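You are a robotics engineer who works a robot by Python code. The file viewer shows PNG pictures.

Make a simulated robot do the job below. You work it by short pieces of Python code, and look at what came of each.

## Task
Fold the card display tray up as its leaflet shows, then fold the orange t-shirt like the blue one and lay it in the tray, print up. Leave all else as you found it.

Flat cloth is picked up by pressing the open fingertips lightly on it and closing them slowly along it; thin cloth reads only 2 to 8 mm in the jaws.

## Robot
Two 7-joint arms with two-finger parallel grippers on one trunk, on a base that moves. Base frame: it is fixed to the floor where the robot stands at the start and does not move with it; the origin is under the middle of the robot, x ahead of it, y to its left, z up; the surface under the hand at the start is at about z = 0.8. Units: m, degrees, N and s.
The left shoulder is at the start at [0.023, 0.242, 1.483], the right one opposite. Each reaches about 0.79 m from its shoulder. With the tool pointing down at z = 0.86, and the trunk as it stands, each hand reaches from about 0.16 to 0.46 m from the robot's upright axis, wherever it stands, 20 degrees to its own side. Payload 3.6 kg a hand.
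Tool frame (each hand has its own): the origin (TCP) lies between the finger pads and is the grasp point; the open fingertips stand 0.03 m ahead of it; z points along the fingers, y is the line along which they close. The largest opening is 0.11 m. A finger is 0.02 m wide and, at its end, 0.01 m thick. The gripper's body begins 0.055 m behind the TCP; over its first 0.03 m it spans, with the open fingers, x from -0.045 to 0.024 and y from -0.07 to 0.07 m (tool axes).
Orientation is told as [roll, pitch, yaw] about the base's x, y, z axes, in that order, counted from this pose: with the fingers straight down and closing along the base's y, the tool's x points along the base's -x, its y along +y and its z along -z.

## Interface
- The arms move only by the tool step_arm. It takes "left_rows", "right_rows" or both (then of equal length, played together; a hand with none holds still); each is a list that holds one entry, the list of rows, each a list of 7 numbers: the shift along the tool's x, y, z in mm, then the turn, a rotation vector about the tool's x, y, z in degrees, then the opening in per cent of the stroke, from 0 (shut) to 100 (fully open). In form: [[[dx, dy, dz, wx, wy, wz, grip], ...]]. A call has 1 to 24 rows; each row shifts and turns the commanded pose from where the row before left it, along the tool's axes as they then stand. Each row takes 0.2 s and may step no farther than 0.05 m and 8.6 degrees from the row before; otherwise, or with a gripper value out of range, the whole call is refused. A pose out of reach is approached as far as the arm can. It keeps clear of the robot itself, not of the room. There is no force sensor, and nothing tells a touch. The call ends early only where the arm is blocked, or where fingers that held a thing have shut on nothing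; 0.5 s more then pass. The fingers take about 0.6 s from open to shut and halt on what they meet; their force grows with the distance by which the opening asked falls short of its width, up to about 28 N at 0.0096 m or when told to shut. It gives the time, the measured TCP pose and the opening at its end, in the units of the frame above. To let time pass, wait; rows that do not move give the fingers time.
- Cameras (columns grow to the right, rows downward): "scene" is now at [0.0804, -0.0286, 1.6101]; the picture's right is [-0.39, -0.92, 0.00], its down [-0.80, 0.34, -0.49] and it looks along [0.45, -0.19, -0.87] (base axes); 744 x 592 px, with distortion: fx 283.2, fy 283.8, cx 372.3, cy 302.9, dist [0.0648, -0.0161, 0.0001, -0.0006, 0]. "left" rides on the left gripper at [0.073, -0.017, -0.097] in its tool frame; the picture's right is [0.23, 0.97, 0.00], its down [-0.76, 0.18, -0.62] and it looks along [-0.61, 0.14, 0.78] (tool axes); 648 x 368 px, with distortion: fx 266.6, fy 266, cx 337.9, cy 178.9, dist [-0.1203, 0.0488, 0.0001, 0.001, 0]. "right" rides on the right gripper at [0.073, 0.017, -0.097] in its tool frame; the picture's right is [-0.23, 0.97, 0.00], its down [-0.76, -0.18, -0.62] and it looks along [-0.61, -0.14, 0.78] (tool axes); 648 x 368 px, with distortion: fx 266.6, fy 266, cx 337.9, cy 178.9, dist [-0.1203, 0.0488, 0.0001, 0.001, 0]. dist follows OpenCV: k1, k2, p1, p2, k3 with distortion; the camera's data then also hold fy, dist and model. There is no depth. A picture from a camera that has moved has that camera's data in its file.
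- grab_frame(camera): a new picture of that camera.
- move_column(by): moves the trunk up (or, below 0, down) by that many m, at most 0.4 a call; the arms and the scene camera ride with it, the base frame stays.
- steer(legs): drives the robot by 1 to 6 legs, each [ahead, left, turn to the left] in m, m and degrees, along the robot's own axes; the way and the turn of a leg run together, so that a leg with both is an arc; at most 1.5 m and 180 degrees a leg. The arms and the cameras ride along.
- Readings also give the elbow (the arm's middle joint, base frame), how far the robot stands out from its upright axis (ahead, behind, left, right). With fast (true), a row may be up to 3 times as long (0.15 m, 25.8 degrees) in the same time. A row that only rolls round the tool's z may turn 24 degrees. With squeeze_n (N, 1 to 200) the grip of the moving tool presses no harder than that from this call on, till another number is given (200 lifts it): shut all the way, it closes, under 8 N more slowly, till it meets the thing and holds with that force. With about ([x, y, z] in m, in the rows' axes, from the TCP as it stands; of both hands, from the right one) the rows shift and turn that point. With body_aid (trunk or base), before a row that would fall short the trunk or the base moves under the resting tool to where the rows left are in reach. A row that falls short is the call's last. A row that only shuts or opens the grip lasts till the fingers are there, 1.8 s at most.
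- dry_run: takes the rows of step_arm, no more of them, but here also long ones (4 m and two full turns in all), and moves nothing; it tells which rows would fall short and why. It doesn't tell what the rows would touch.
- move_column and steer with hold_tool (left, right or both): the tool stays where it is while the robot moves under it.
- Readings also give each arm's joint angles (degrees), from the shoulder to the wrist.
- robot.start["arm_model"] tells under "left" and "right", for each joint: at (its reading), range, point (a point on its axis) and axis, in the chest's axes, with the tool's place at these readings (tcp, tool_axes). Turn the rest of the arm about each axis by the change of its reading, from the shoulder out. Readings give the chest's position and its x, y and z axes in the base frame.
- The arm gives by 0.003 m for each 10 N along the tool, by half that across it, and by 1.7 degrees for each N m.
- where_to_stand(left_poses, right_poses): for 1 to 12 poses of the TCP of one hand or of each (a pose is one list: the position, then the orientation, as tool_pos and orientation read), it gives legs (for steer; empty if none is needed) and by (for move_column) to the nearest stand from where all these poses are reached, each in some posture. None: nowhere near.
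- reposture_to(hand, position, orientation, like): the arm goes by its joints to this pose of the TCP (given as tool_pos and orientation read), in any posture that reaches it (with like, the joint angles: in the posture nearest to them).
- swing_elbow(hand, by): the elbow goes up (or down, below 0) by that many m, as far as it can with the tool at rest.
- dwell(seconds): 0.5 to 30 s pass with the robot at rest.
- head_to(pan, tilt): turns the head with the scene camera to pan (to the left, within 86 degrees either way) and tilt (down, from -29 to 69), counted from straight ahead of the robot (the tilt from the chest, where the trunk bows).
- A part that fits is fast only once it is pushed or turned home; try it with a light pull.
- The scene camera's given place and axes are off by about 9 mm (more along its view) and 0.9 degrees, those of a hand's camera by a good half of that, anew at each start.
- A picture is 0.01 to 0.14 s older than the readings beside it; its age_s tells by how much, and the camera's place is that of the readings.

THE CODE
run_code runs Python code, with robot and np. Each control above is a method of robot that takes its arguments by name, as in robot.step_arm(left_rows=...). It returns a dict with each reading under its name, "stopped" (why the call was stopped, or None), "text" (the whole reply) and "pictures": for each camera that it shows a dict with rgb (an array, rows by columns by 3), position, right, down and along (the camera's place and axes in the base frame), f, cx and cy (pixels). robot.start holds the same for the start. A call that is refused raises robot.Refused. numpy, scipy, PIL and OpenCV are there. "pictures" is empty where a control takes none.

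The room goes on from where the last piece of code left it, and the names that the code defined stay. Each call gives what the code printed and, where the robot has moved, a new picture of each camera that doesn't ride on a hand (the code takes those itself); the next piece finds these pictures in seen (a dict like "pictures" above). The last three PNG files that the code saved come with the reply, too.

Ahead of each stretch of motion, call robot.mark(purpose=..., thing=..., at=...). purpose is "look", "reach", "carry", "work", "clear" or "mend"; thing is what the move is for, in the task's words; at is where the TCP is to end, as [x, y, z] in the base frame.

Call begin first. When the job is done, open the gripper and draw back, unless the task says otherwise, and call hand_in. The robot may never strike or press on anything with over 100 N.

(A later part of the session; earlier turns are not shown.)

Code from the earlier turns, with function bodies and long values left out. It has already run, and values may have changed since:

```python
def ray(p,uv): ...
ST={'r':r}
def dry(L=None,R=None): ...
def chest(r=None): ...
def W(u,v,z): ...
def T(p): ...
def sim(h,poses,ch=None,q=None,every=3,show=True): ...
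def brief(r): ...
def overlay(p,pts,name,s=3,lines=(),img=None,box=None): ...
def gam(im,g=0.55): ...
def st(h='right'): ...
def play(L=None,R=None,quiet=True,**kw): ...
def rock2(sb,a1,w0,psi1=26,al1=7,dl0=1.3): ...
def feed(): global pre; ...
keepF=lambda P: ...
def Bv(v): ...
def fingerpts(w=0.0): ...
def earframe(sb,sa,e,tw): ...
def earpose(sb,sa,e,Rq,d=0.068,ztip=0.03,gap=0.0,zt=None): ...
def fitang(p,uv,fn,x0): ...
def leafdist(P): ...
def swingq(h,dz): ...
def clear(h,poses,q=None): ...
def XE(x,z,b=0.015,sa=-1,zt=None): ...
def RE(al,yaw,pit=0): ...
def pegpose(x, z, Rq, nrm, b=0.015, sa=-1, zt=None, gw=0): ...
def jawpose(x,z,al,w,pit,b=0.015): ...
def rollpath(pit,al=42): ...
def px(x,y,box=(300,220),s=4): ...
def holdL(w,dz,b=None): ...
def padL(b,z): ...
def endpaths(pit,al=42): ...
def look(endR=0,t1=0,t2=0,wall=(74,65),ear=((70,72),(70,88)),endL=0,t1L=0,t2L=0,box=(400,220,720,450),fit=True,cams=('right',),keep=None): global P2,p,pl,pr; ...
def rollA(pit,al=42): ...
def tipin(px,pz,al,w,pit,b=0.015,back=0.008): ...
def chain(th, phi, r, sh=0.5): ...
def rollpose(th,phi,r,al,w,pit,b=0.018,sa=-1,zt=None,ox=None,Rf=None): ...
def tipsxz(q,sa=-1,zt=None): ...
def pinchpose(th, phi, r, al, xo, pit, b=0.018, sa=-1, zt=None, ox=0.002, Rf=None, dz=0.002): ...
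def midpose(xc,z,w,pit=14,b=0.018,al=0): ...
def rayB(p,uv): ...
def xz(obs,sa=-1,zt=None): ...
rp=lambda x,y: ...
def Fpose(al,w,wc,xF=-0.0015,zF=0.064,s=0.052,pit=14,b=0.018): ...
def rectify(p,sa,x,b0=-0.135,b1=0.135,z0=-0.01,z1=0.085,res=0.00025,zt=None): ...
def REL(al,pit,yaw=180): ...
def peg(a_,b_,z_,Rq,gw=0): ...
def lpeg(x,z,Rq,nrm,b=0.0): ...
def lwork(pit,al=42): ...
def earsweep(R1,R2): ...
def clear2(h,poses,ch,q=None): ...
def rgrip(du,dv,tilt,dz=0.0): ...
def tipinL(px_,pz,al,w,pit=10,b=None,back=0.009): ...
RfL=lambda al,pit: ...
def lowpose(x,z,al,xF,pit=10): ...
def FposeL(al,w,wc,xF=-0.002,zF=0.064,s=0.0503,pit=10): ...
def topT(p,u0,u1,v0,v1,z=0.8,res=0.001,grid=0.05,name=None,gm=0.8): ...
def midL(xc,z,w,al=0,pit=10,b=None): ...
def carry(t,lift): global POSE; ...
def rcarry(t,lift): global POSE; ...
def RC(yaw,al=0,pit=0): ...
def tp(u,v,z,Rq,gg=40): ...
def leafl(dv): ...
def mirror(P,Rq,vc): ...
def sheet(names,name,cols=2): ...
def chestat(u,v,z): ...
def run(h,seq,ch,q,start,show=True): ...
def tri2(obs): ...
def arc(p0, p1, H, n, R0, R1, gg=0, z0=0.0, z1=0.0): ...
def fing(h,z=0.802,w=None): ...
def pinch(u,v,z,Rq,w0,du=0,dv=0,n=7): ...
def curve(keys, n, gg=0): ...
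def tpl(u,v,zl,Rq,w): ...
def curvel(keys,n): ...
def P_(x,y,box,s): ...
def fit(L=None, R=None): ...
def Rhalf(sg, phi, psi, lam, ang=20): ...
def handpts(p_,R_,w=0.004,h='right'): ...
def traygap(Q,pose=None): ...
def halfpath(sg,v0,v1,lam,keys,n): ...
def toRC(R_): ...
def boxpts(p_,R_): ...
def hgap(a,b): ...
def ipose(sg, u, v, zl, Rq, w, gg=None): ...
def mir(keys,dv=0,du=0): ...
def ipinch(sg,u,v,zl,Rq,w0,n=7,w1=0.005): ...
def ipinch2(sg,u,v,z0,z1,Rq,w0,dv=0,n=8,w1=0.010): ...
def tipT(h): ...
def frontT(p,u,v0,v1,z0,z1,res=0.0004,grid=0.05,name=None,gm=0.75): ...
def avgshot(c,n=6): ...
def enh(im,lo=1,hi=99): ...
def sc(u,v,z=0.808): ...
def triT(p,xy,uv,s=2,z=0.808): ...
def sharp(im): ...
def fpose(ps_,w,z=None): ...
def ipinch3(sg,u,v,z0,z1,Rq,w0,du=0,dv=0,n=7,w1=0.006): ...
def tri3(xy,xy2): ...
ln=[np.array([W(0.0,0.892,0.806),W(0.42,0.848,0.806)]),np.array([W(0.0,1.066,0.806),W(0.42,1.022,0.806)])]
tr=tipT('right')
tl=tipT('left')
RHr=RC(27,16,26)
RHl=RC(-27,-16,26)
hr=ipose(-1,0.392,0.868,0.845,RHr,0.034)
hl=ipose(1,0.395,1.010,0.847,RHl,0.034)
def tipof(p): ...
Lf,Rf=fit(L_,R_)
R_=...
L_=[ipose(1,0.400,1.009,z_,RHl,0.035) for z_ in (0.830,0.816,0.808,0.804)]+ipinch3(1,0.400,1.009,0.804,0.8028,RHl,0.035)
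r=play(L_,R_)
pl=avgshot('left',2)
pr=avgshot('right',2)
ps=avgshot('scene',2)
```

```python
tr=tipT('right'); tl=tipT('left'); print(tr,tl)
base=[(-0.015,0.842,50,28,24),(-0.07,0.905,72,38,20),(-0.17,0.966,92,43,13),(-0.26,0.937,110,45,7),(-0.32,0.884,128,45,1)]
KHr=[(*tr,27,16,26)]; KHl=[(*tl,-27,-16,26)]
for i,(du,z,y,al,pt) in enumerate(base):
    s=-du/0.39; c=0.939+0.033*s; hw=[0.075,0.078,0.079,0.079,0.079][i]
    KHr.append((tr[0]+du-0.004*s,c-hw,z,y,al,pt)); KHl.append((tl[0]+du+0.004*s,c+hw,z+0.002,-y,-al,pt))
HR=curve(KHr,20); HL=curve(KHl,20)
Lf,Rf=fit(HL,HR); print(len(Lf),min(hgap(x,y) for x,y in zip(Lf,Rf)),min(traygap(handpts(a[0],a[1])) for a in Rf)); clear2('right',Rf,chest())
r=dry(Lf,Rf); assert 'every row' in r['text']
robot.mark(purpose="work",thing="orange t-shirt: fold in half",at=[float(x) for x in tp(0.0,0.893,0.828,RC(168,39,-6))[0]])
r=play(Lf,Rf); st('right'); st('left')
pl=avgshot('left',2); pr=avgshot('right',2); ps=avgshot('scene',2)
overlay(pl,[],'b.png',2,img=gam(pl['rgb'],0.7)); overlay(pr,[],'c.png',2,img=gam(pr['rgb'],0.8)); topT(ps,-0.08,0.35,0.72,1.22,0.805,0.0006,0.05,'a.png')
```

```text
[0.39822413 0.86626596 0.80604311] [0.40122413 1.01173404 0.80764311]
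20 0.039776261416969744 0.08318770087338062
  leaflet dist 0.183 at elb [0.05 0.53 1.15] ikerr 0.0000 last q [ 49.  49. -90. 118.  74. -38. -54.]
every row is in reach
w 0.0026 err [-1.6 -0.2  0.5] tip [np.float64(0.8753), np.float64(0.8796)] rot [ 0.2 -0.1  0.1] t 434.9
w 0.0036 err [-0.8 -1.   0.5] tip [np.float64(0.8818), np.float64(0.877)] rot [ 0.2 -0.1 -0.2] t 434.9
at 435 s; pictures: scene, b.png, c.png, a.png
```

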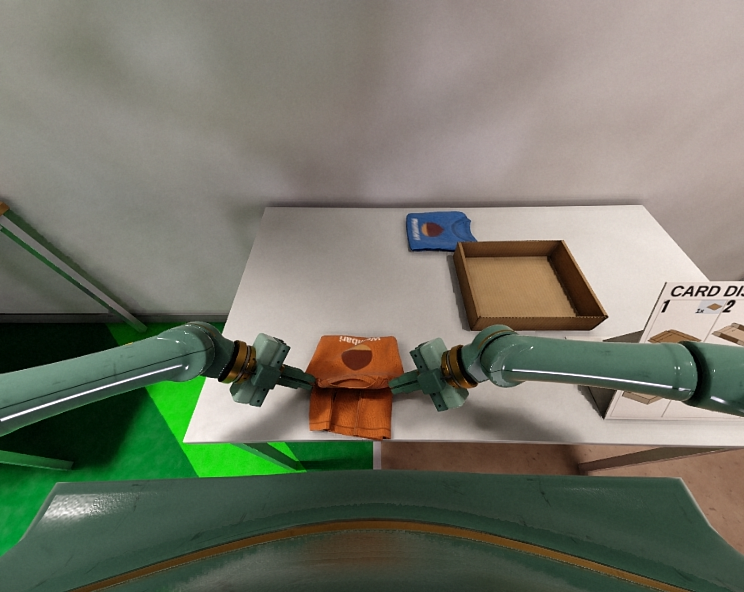

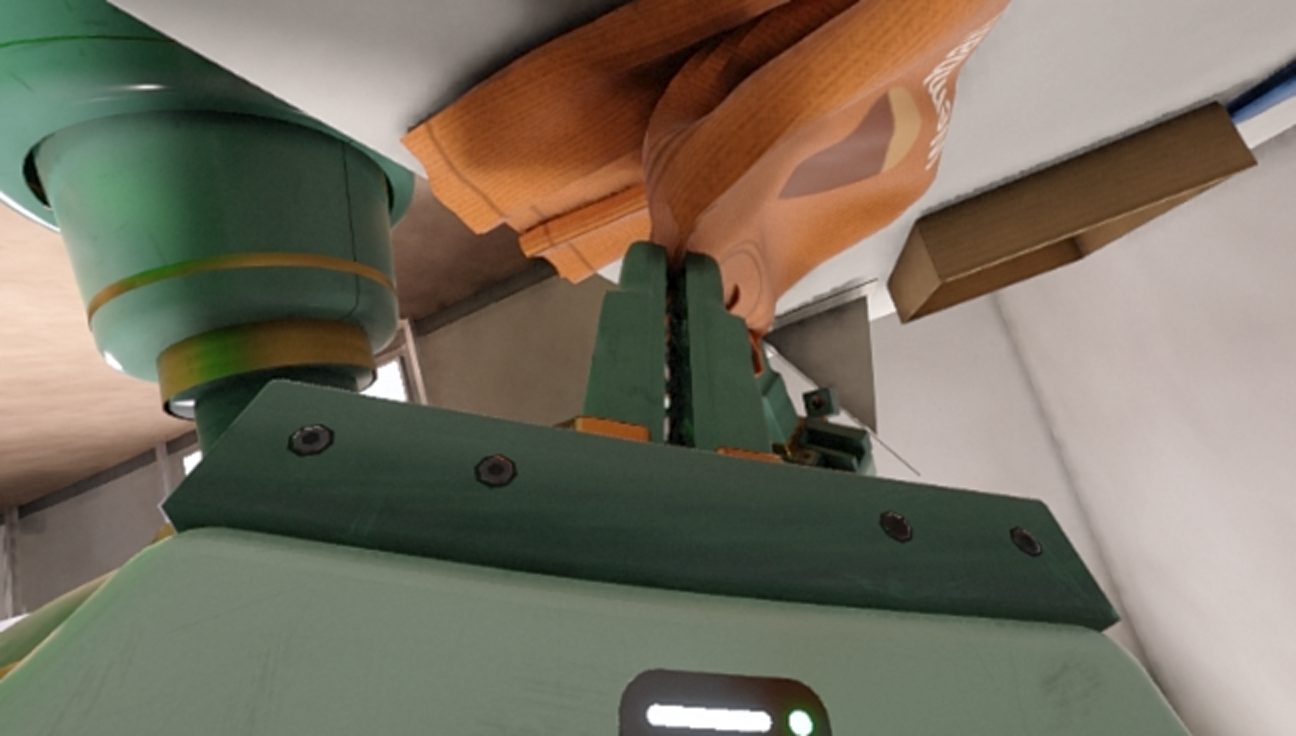

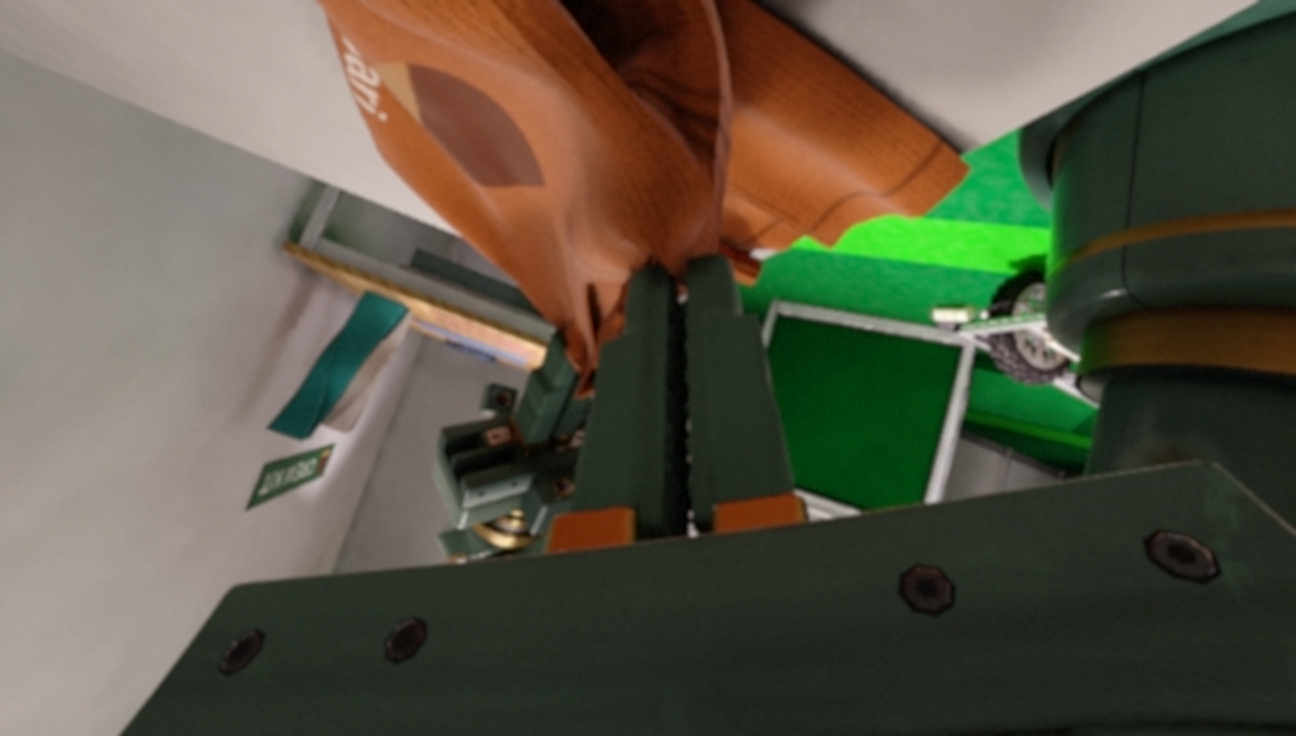

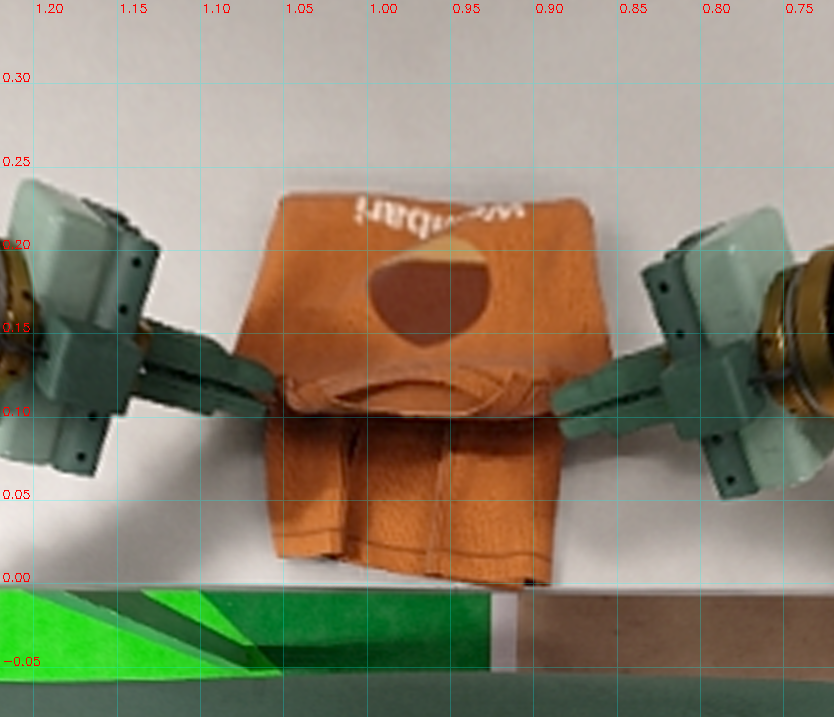

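```python
tr=tipT('right'); tl=tipT('left'); print(tr,tl)
KHr=[(*tr,128,45,1),(0.042,0.889,0.852,146,45,-3),(0.005,0.891,0.832,166,40,-6)]
KHl=[(*tl,-128,-45,1),(0.053,1.048,0.854,-146,-45,-3),(0.018,1.050,0.834,-166,-40,-6)]
HR=curve(KHr,8); HL=curve(KHl,8)
Lf,Rf=fit(HL,HR); print(len(Lf),min(hgap(x,y) for x,y in zip(Lf,Rf))); clear2('right',Rf,chest())
r=dry(Lf,Rf); assert 'every row' in r['text']
r=play(Lf,Rf); st('right'); st('left')
pl=avgshot('left',2); pr=avgshot('right',2); ps=avgshot('scene',2)
overlay(pl,[],'b.png',2,img=gam(pl['rgb'],0.7)); overlay(pr,[],'c.png',2,img=gam(pr['rgb'],0.8)); topT(ps,-0.08,0.3,0.75,1.2,0.81,0.0005,0.05,'a.png')
```

```text
[0.07494208 0.88707692 0.884     ] [0.08450618 1.04507692 0.886     ]
8 0.15110101052709485
  leaflet dist 0.209 at elb [-0.01  0.48  1.13] ikerr 0.0000 last q [  49.   44. -101.  117.   66.  -38.  -85.]
every row is in reach
w 0.0026 err [-1.8  0.2  0.1] tip [np.float64(0.8248), np.float64(0.8306)] rot [-0.   0.  -0.2] t 437.2
w 0.0036 err [-0.3 -0.6  0.5] tip [np.float64(0.8334), np.float64(0.8269)] rot [-0.1 -0.2  0. ] t 437.2
at 438 s; pictures: scene, b.png, c.png, a.png
```

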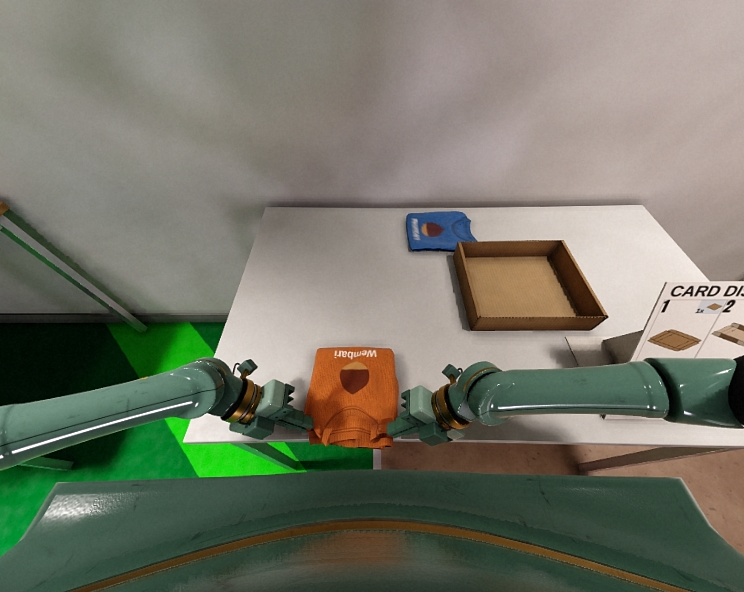

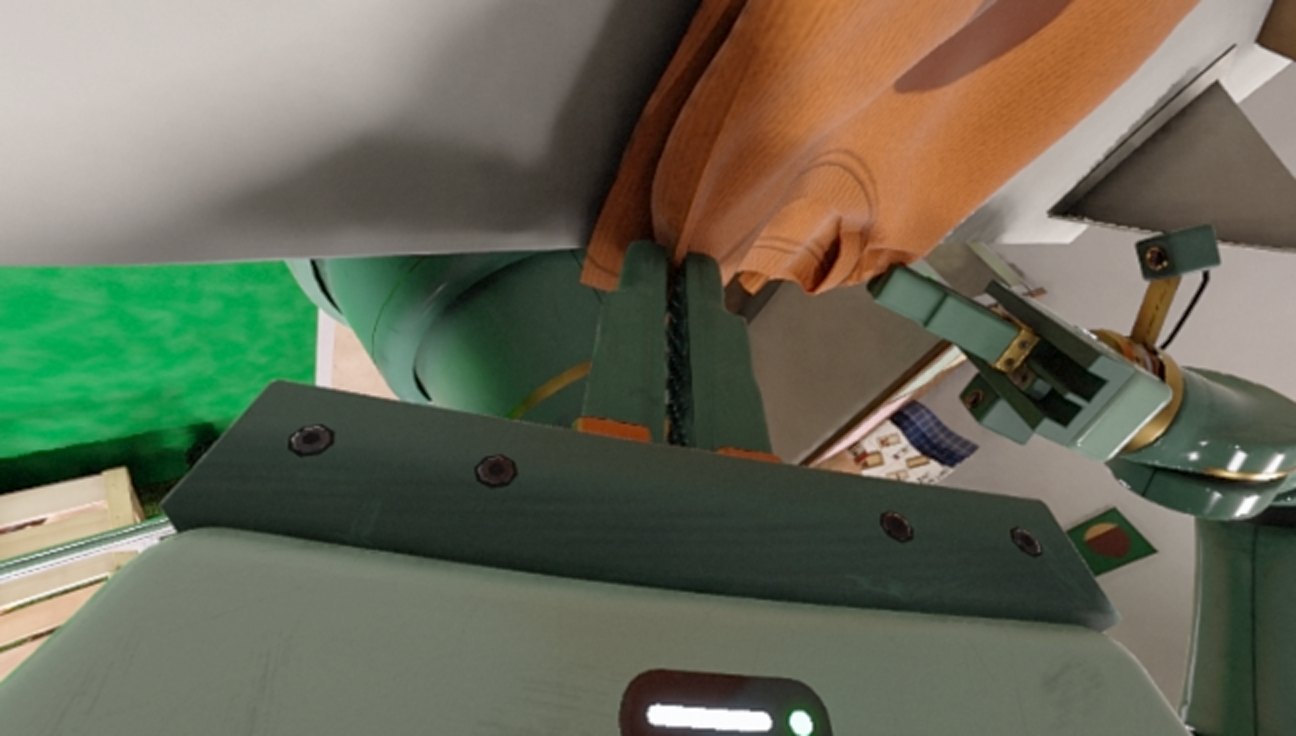

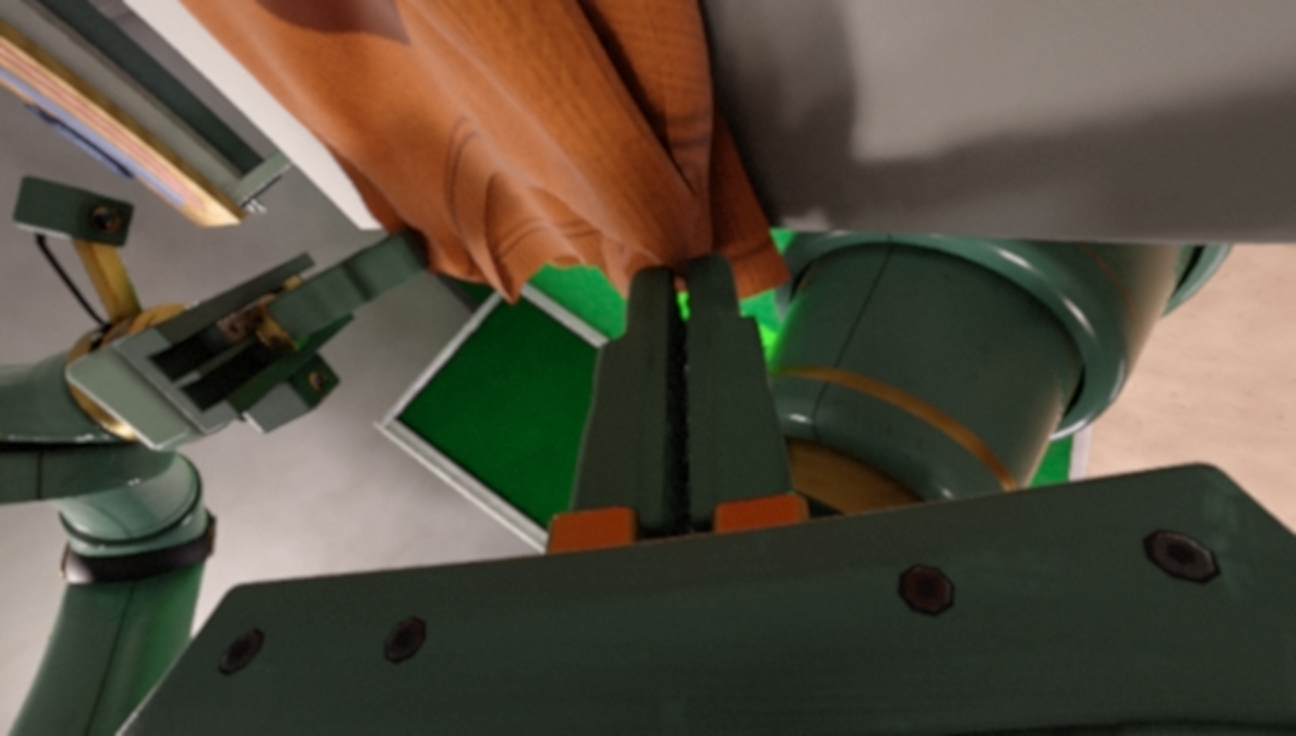

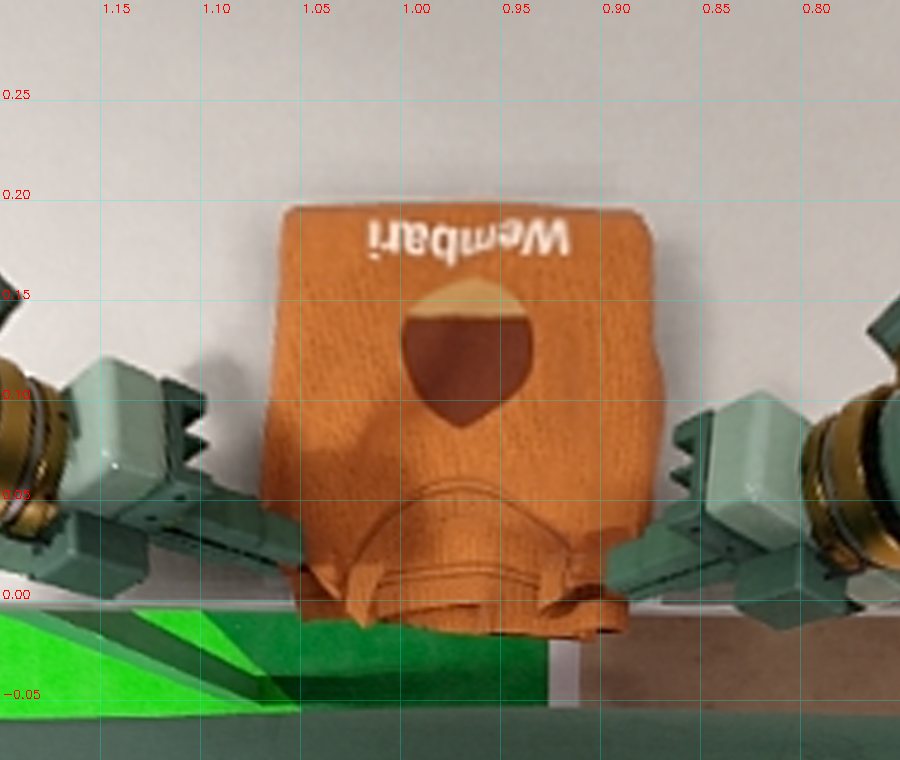

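```python
tr=tipT('right'); tl=tipT('left')
HR=curve([(*tr,166,40,-6),(-0.008,0.891,0.828,170,40,-6),(-0.020,0.891,0.825,173,40,-6)],4)
HL=curve([(*tl,-166,-40,-6),(0.0,1.050,0.830,-170,-40,-6),(-0.016,1.050,0.827,-173,-40,-6)],4)
Lf,Rf=fit(HL,HR); r=dry(Lf,Rf); assert 'every row' in r['text']
r=play(Lf,Rf); st('right'); st('left')
pl=avgshot('left',2); pr=avgshot('right',2); ps=avgshot('scene',3)
overlay(pl,[],'b.png',2,img=gam(pl['rgb'],0.7)); overlay(pr,[],'c.png',2,img=gam(pr['rgb'],0.8)); topT(ps,-0.08,0.3,0.75,1.2,0.81,0.0005,0.05,'a.png')
```

```text
every row is in reach
w 0.0026 err [-1.4  0.5  0.2] tip [np.float64(0.8184), np.float64(0.8244)] rot [-0.2 -0.1 -0. ] t 438.8
w 0.0036 err [-0.1 -0.8  0.9] tip [np.float64(0.8274), np.float64(0.8208)] rot [ 0.1  0.2 -0.1] t 438.8
at 440 s; pictures: scene, b.png, c.png, a.png
```

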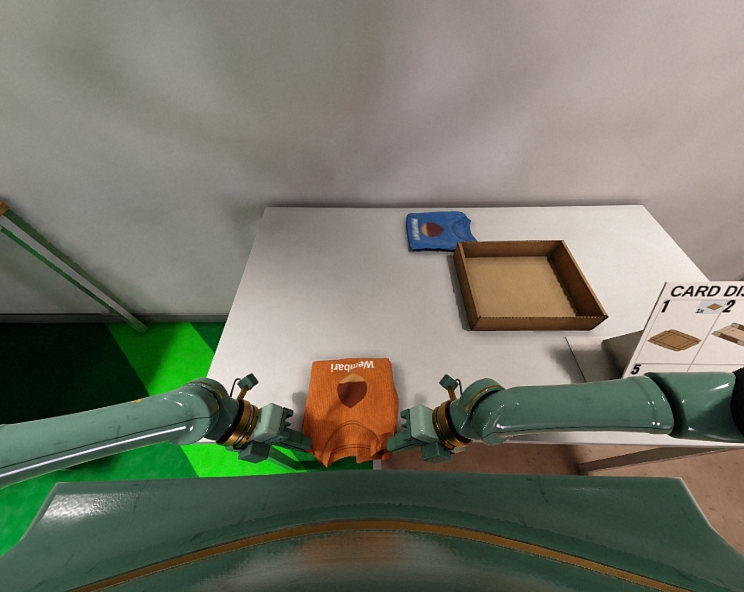

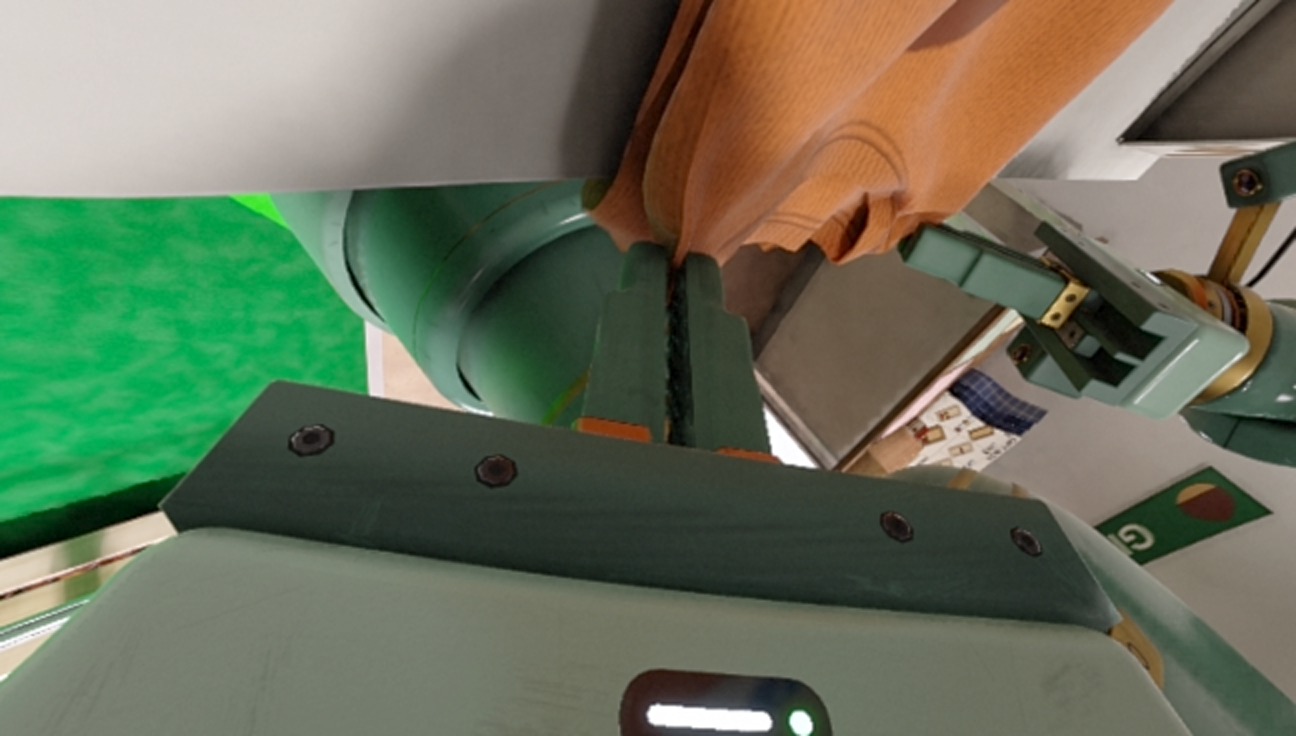

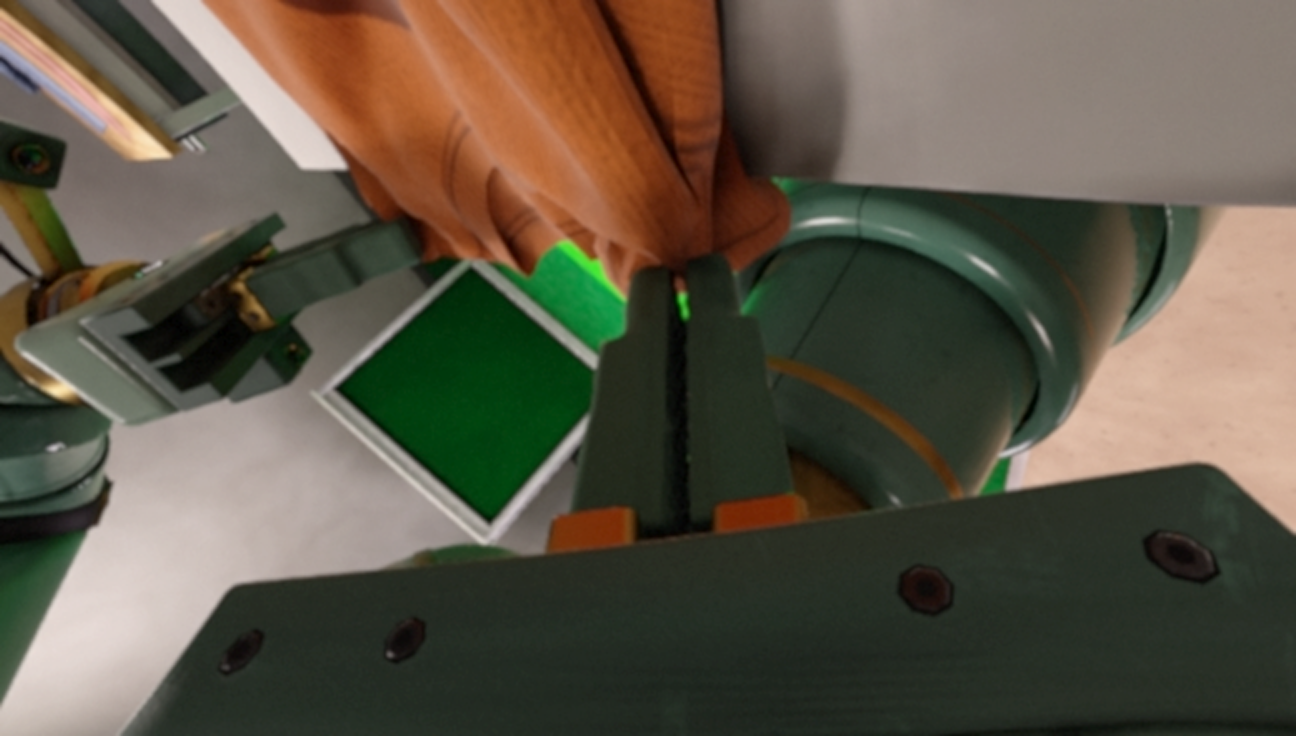

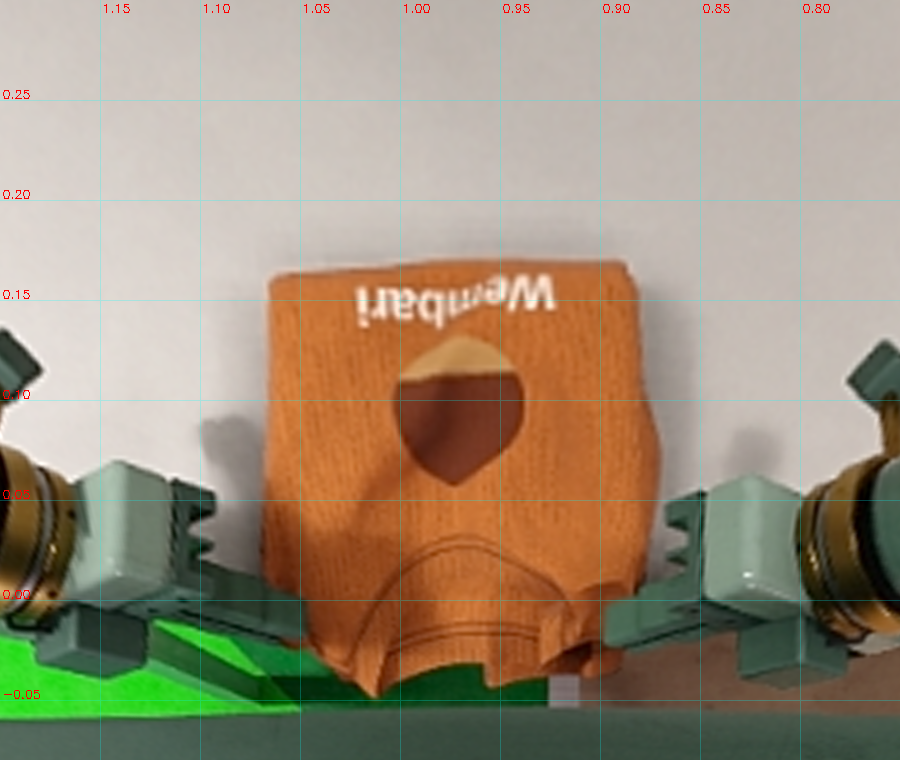

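```python
pl=avgshot('left',5); pr=avgshot('right',5); ps=avgshot('scene',5)
E=[np.array([W(0,0.7,0.8),W(0,1.25,0.8)]),np.array([W(0,0.7,0.77),W(0,1.25,0.77)])]
overlay(pl,[],'b.png',6,E,img=gam(sharp(pl['rgb']),0.6),box=(260,50,440,170)); overlay(pr,[],'c.png',6,E,img=gam(sharp(pr['rgb']),0.6),box=(250,40,430,170)); topT(ps,-0.07,0.06,0.85,1.1,0.81,0.0002,0.05,'a.png',gm=0.55)
print(T(np.array(pl['position'])),T(np.array(pr['position'])))
print('R hem corner',np.round(T(tri2([(pr,P_(788,210,(0,0),2)),sc(-0.036,0.891,0.81)])),4))
```

```text
[0.06689779 1.14653964 0.90559703] [0.05657521 0.80734274 0.89270034]
R hem corner [-0.031   0.8901  0.7777]
at 440 s; pictures: b.png, c.png, a.png
```

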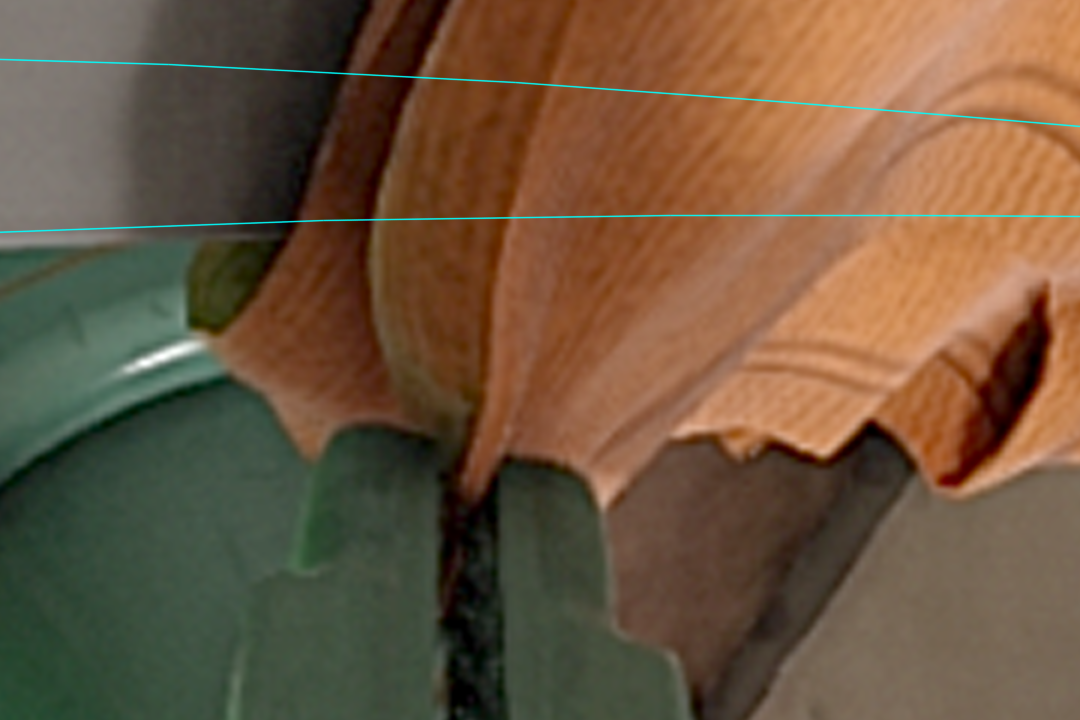

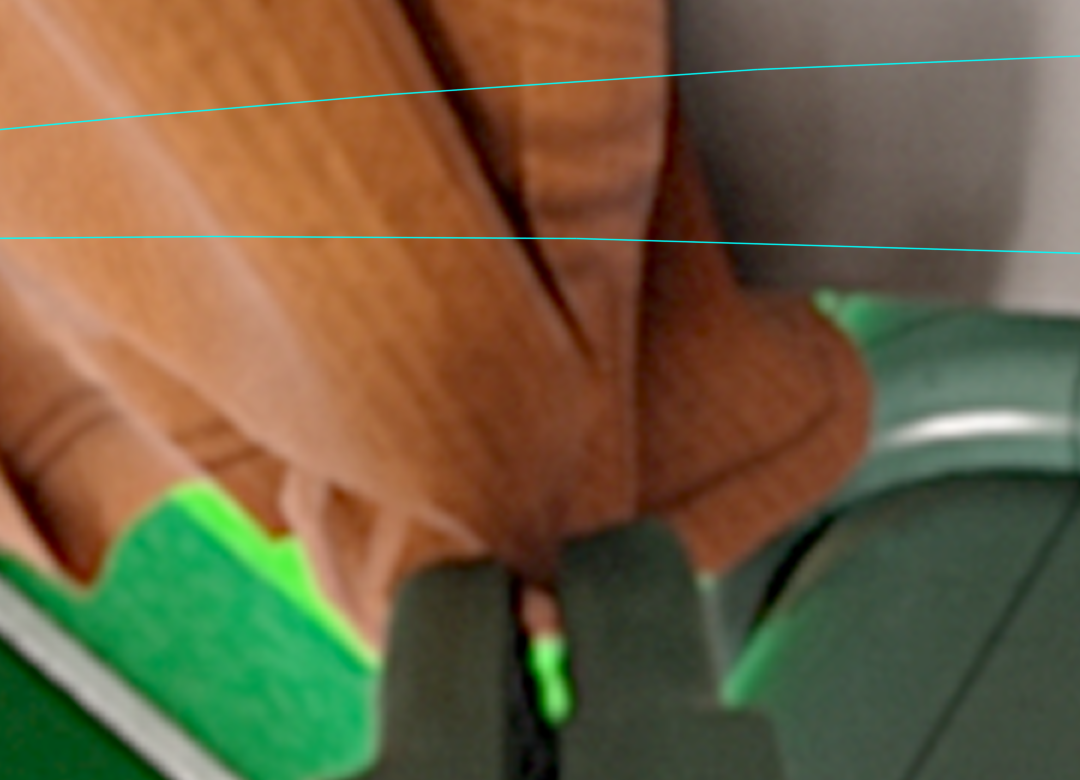

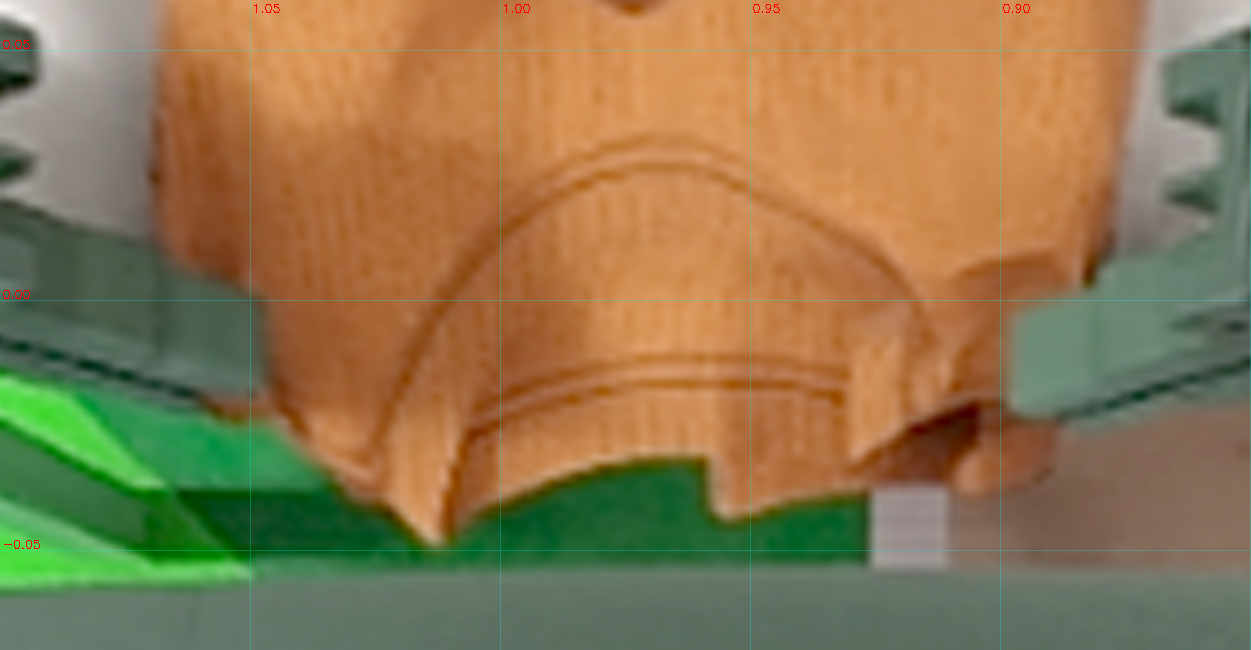

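```python
tl=tipT('left')
L_=curve([(*tl,-173,-40,-6,0),(-0.017,1.052,0.824,-173,-40,-6,0.012),(-0.018,1.057,0.826,-174,-41,-4,0.022),(-0.021,1.088,0.838,-177,-46,4,0.045),(-0.023,1.10,0.812,-180,-52,12,0.085)],10)
def tablegap(p_,R_,w,h):
    Q=handpts(p_,R_,w,h)
    F=T(np.array([[x,s*(w/2+t),z] for x in(-.01,.01) for s in(-1,1) for t,z in((0,.03),(.01,.03),(0,0),(.014,0),(0,-.055),(.02,-.055))])@R_.T+p_)
    Q=np.vstack([Q,F]); d=np.c_[-0.004-Q[:,0],Q[:,2]-0.801]
    dd=np.linalg.norm(np.maximum(d,0),axis=1)+np.minimum(d.max(1),0); return round(float(dd.min()),4)
Lf,_=fit(L_,None); print([tablegap(x[0],x[1],x[2]*0.0011,'left') for x in Lf])
sim('left',Lf,every=3); r=dry(Lf,None); assert 'every row' in r['text']
assert min(tablegap(x[0],x[1],x[2]*0.0011,'left') for x in Lf)>0.004
robot.mark(purpose="reach",thing="orange t-shirt: left corner, all layers",at=[float(x) for x in L_[-1][0]])
r=play(Lf,None); st('left')
pl=avgshot('left',4); pr=avgshot('right',2); ps=avgshot('scene',3)
overlay(pl,[],'b.png',2,E[:1],img=gam(sharp(pl['rgb']),0.7)); overlay(pr,[],'c.png',2,img=gam(pr['rgb'],0.7)); topT(ps,-0.08,0.3,0.75,1.2,0.81,0.0005,0.05,'a.png')
```

```text
[0.0153, 0.0131, 0.0121, 0.0119, 0.012, 0.0144, 0.017, 0.0134, 0.0093, 0.0092]
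0 [-0.013  1.07   0.848] q [  25   59  -77  119   81  -43 -118] err 0.0000 elb [-0.11  1.42  1.12] wr [0.01 1.19 0.99]
3 [-0.015  1.074  0.848] q [  25   60  -77  120   80  -42 -120] err 0.0000 elb [-0.11  1.43  1.13] wr [0.   1.2  0.99]
6 [-0.022  1.104  0.858] q [  20   68  -77  122   80  -25 -135] err 0.0000 elb [-0.14  1.45  1.16] wr [-0.03  1.24  0.99]
9 [-0.029  1.123  0.83 ] q [ -33   41  -11  114   99  -52 -172] err 0.0000 elb [-0.3   1.37  1.08] wr [-0.07  1.27  0.94]
every row is in reach
w 0.0855 err [-0.6 -0.7  0.2] tip [np.float64(0.8447), np.float64(0.7712)] rot [-0.1 -0.1 -0. ] t 443.9
at 444 s; pictures: scene, b.png, c.png, a.png
```

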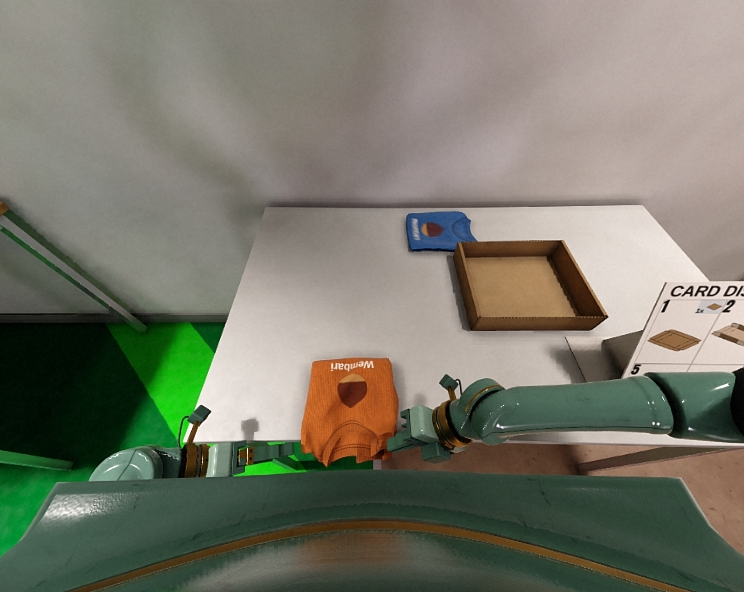

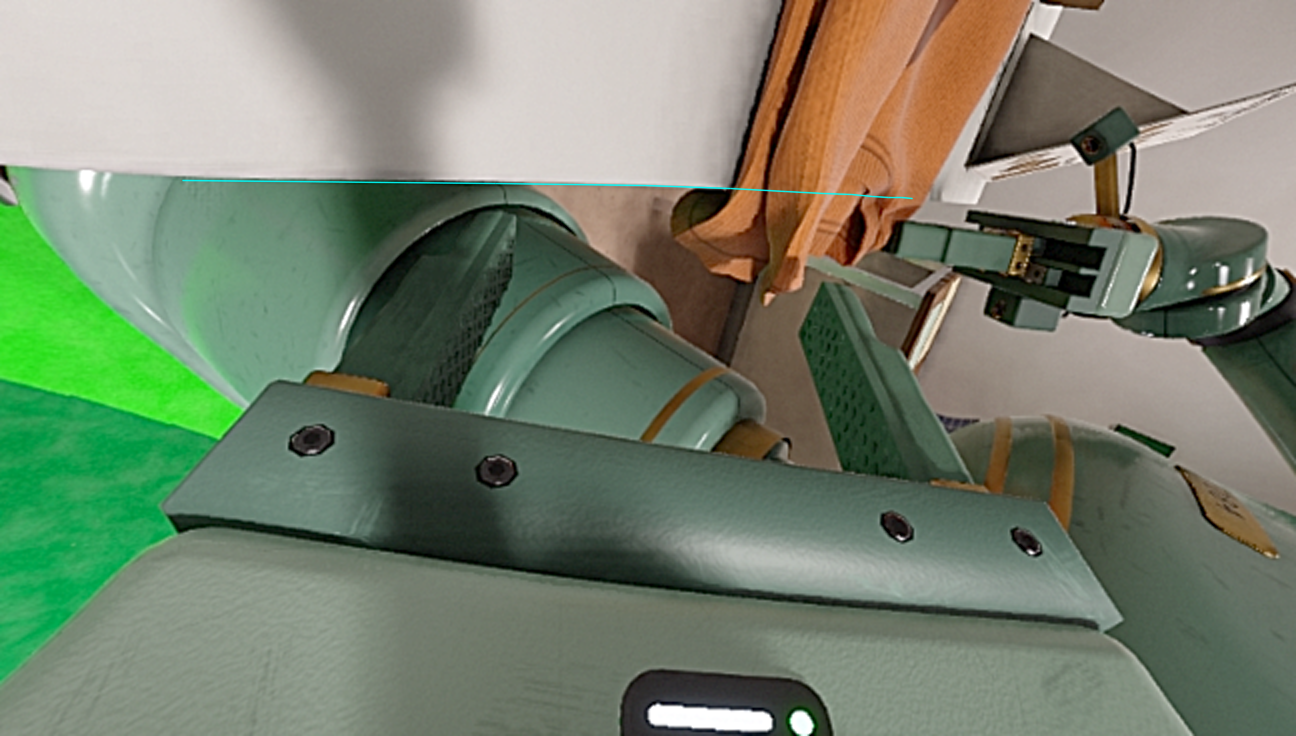

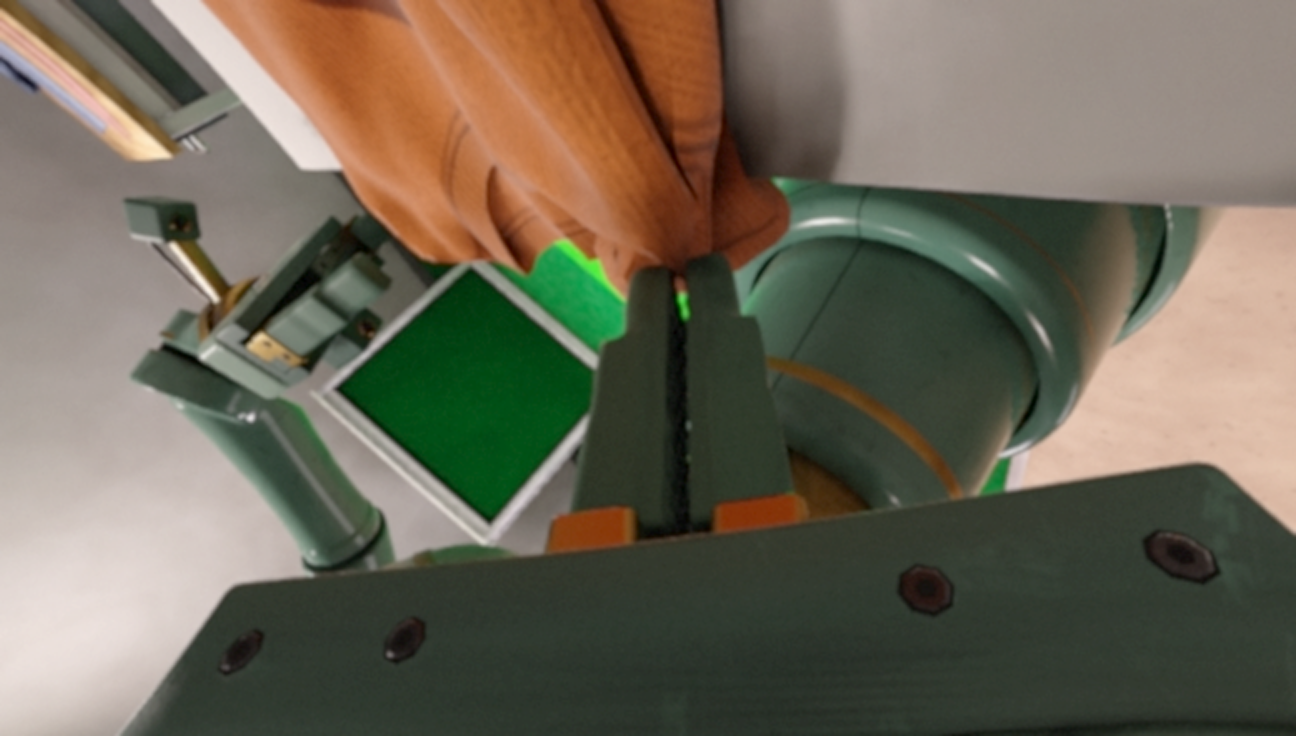

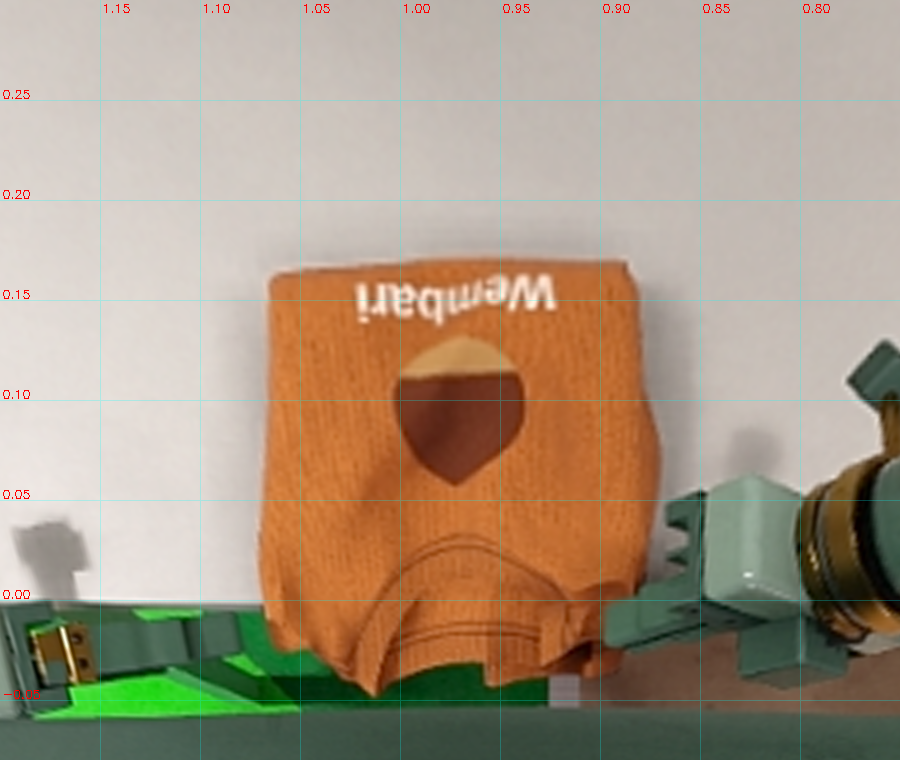

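```python
brief(ST['r']); print([j['range'] for j in robot.start['arm_model']['left']['joints']] if 'joints' in robot.start['arm_model']['left'] else robot.start['arm_model']['left'].keys())
def onv(p,xy,v,s=2,box=(0,0)):
    o=T(np.array(p['position'])); d=T(np.array(p['position'])+ray(p,[P_(*xy,box,s)])[0])-o
    return np.round(o+d*(v-o[1])/d[1],4)
for nm,xy in (('low',(671,212)),('low2',(680,196)),('corner',(675,236)),('flap',(712,272)),('flap2',(752,281)),('shoulder tip',(766,303)),('sh2',(800,288))):
    print(nm,[onv(pl,xy,v).tolist() for v in (1.06,1.045,1.03)])
overlay(pl,[],'b.png',8,E[:1],img=gam(sharp(pl['rgb']),0.6),box=(320,60,450,165))
```

```text
stopped: None t 443.9 chest [-0.201  0.928  1.293]
  left [-0.0298  1.1224  0.8303] [  52.7    7.4 -170.5] w 0.0855 err mm [-0.6 -0.7  0.2] deg 0.1 elb [-0.34  1.28  1.05] q [ -35   21    4  114   97  -76 -168]
  right [-0.0181  0.8722  0.848 ] [-39.3  -9.  178.3] w 0.0026 err mm [-1.3  0.4  0.1] deg 0.3 elb [-0.02  0.49  1.11] q [  47   45 -104  119   57  -37  -85]
dict_keys(['at', 'range', 'point', 'axis', 'slides', 'tcp', 'tool_axes'])
low [[-0.0127, 1.06, 0.7846], [-0.0158, 1.045, 0.775], [-0.0189, 1.03, 0.7654]]
low2 [[-0.0064, 1.06, 0.7868], [-0.0089, 1.045, 0.7774], [-0.0114, 1.03, 0.768]]
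corner [[-0.0204, 1.06, 0.7885], [-0.0242, 1.045, 0.7793], [-0.028, 1.03, 0.77]]
flap [[-0.0276, 1.06, 0.8065], [-0.0321, 1.045, 0.7989], [-0.0365, 1.03, 0.7913]]
flap2 [[-0.0252, 1.06, 0.8217], [-0.0295, 1.045, 0.8156], [-0.0338, 1.03, 0.8094]]
shoulder tip [[-0.0304, 1.06, 0.8288], [-0.0351, 1.045, 0.8233], [-0.0399, 1.03, 0.8178]]
sh2 [[-0.0214, 1.06, 0.8382], [-0.0254, 1.045, 0.8335], [-0.0293, 1.03, 0.8289]]
at 444 s; pictures: b.png
```

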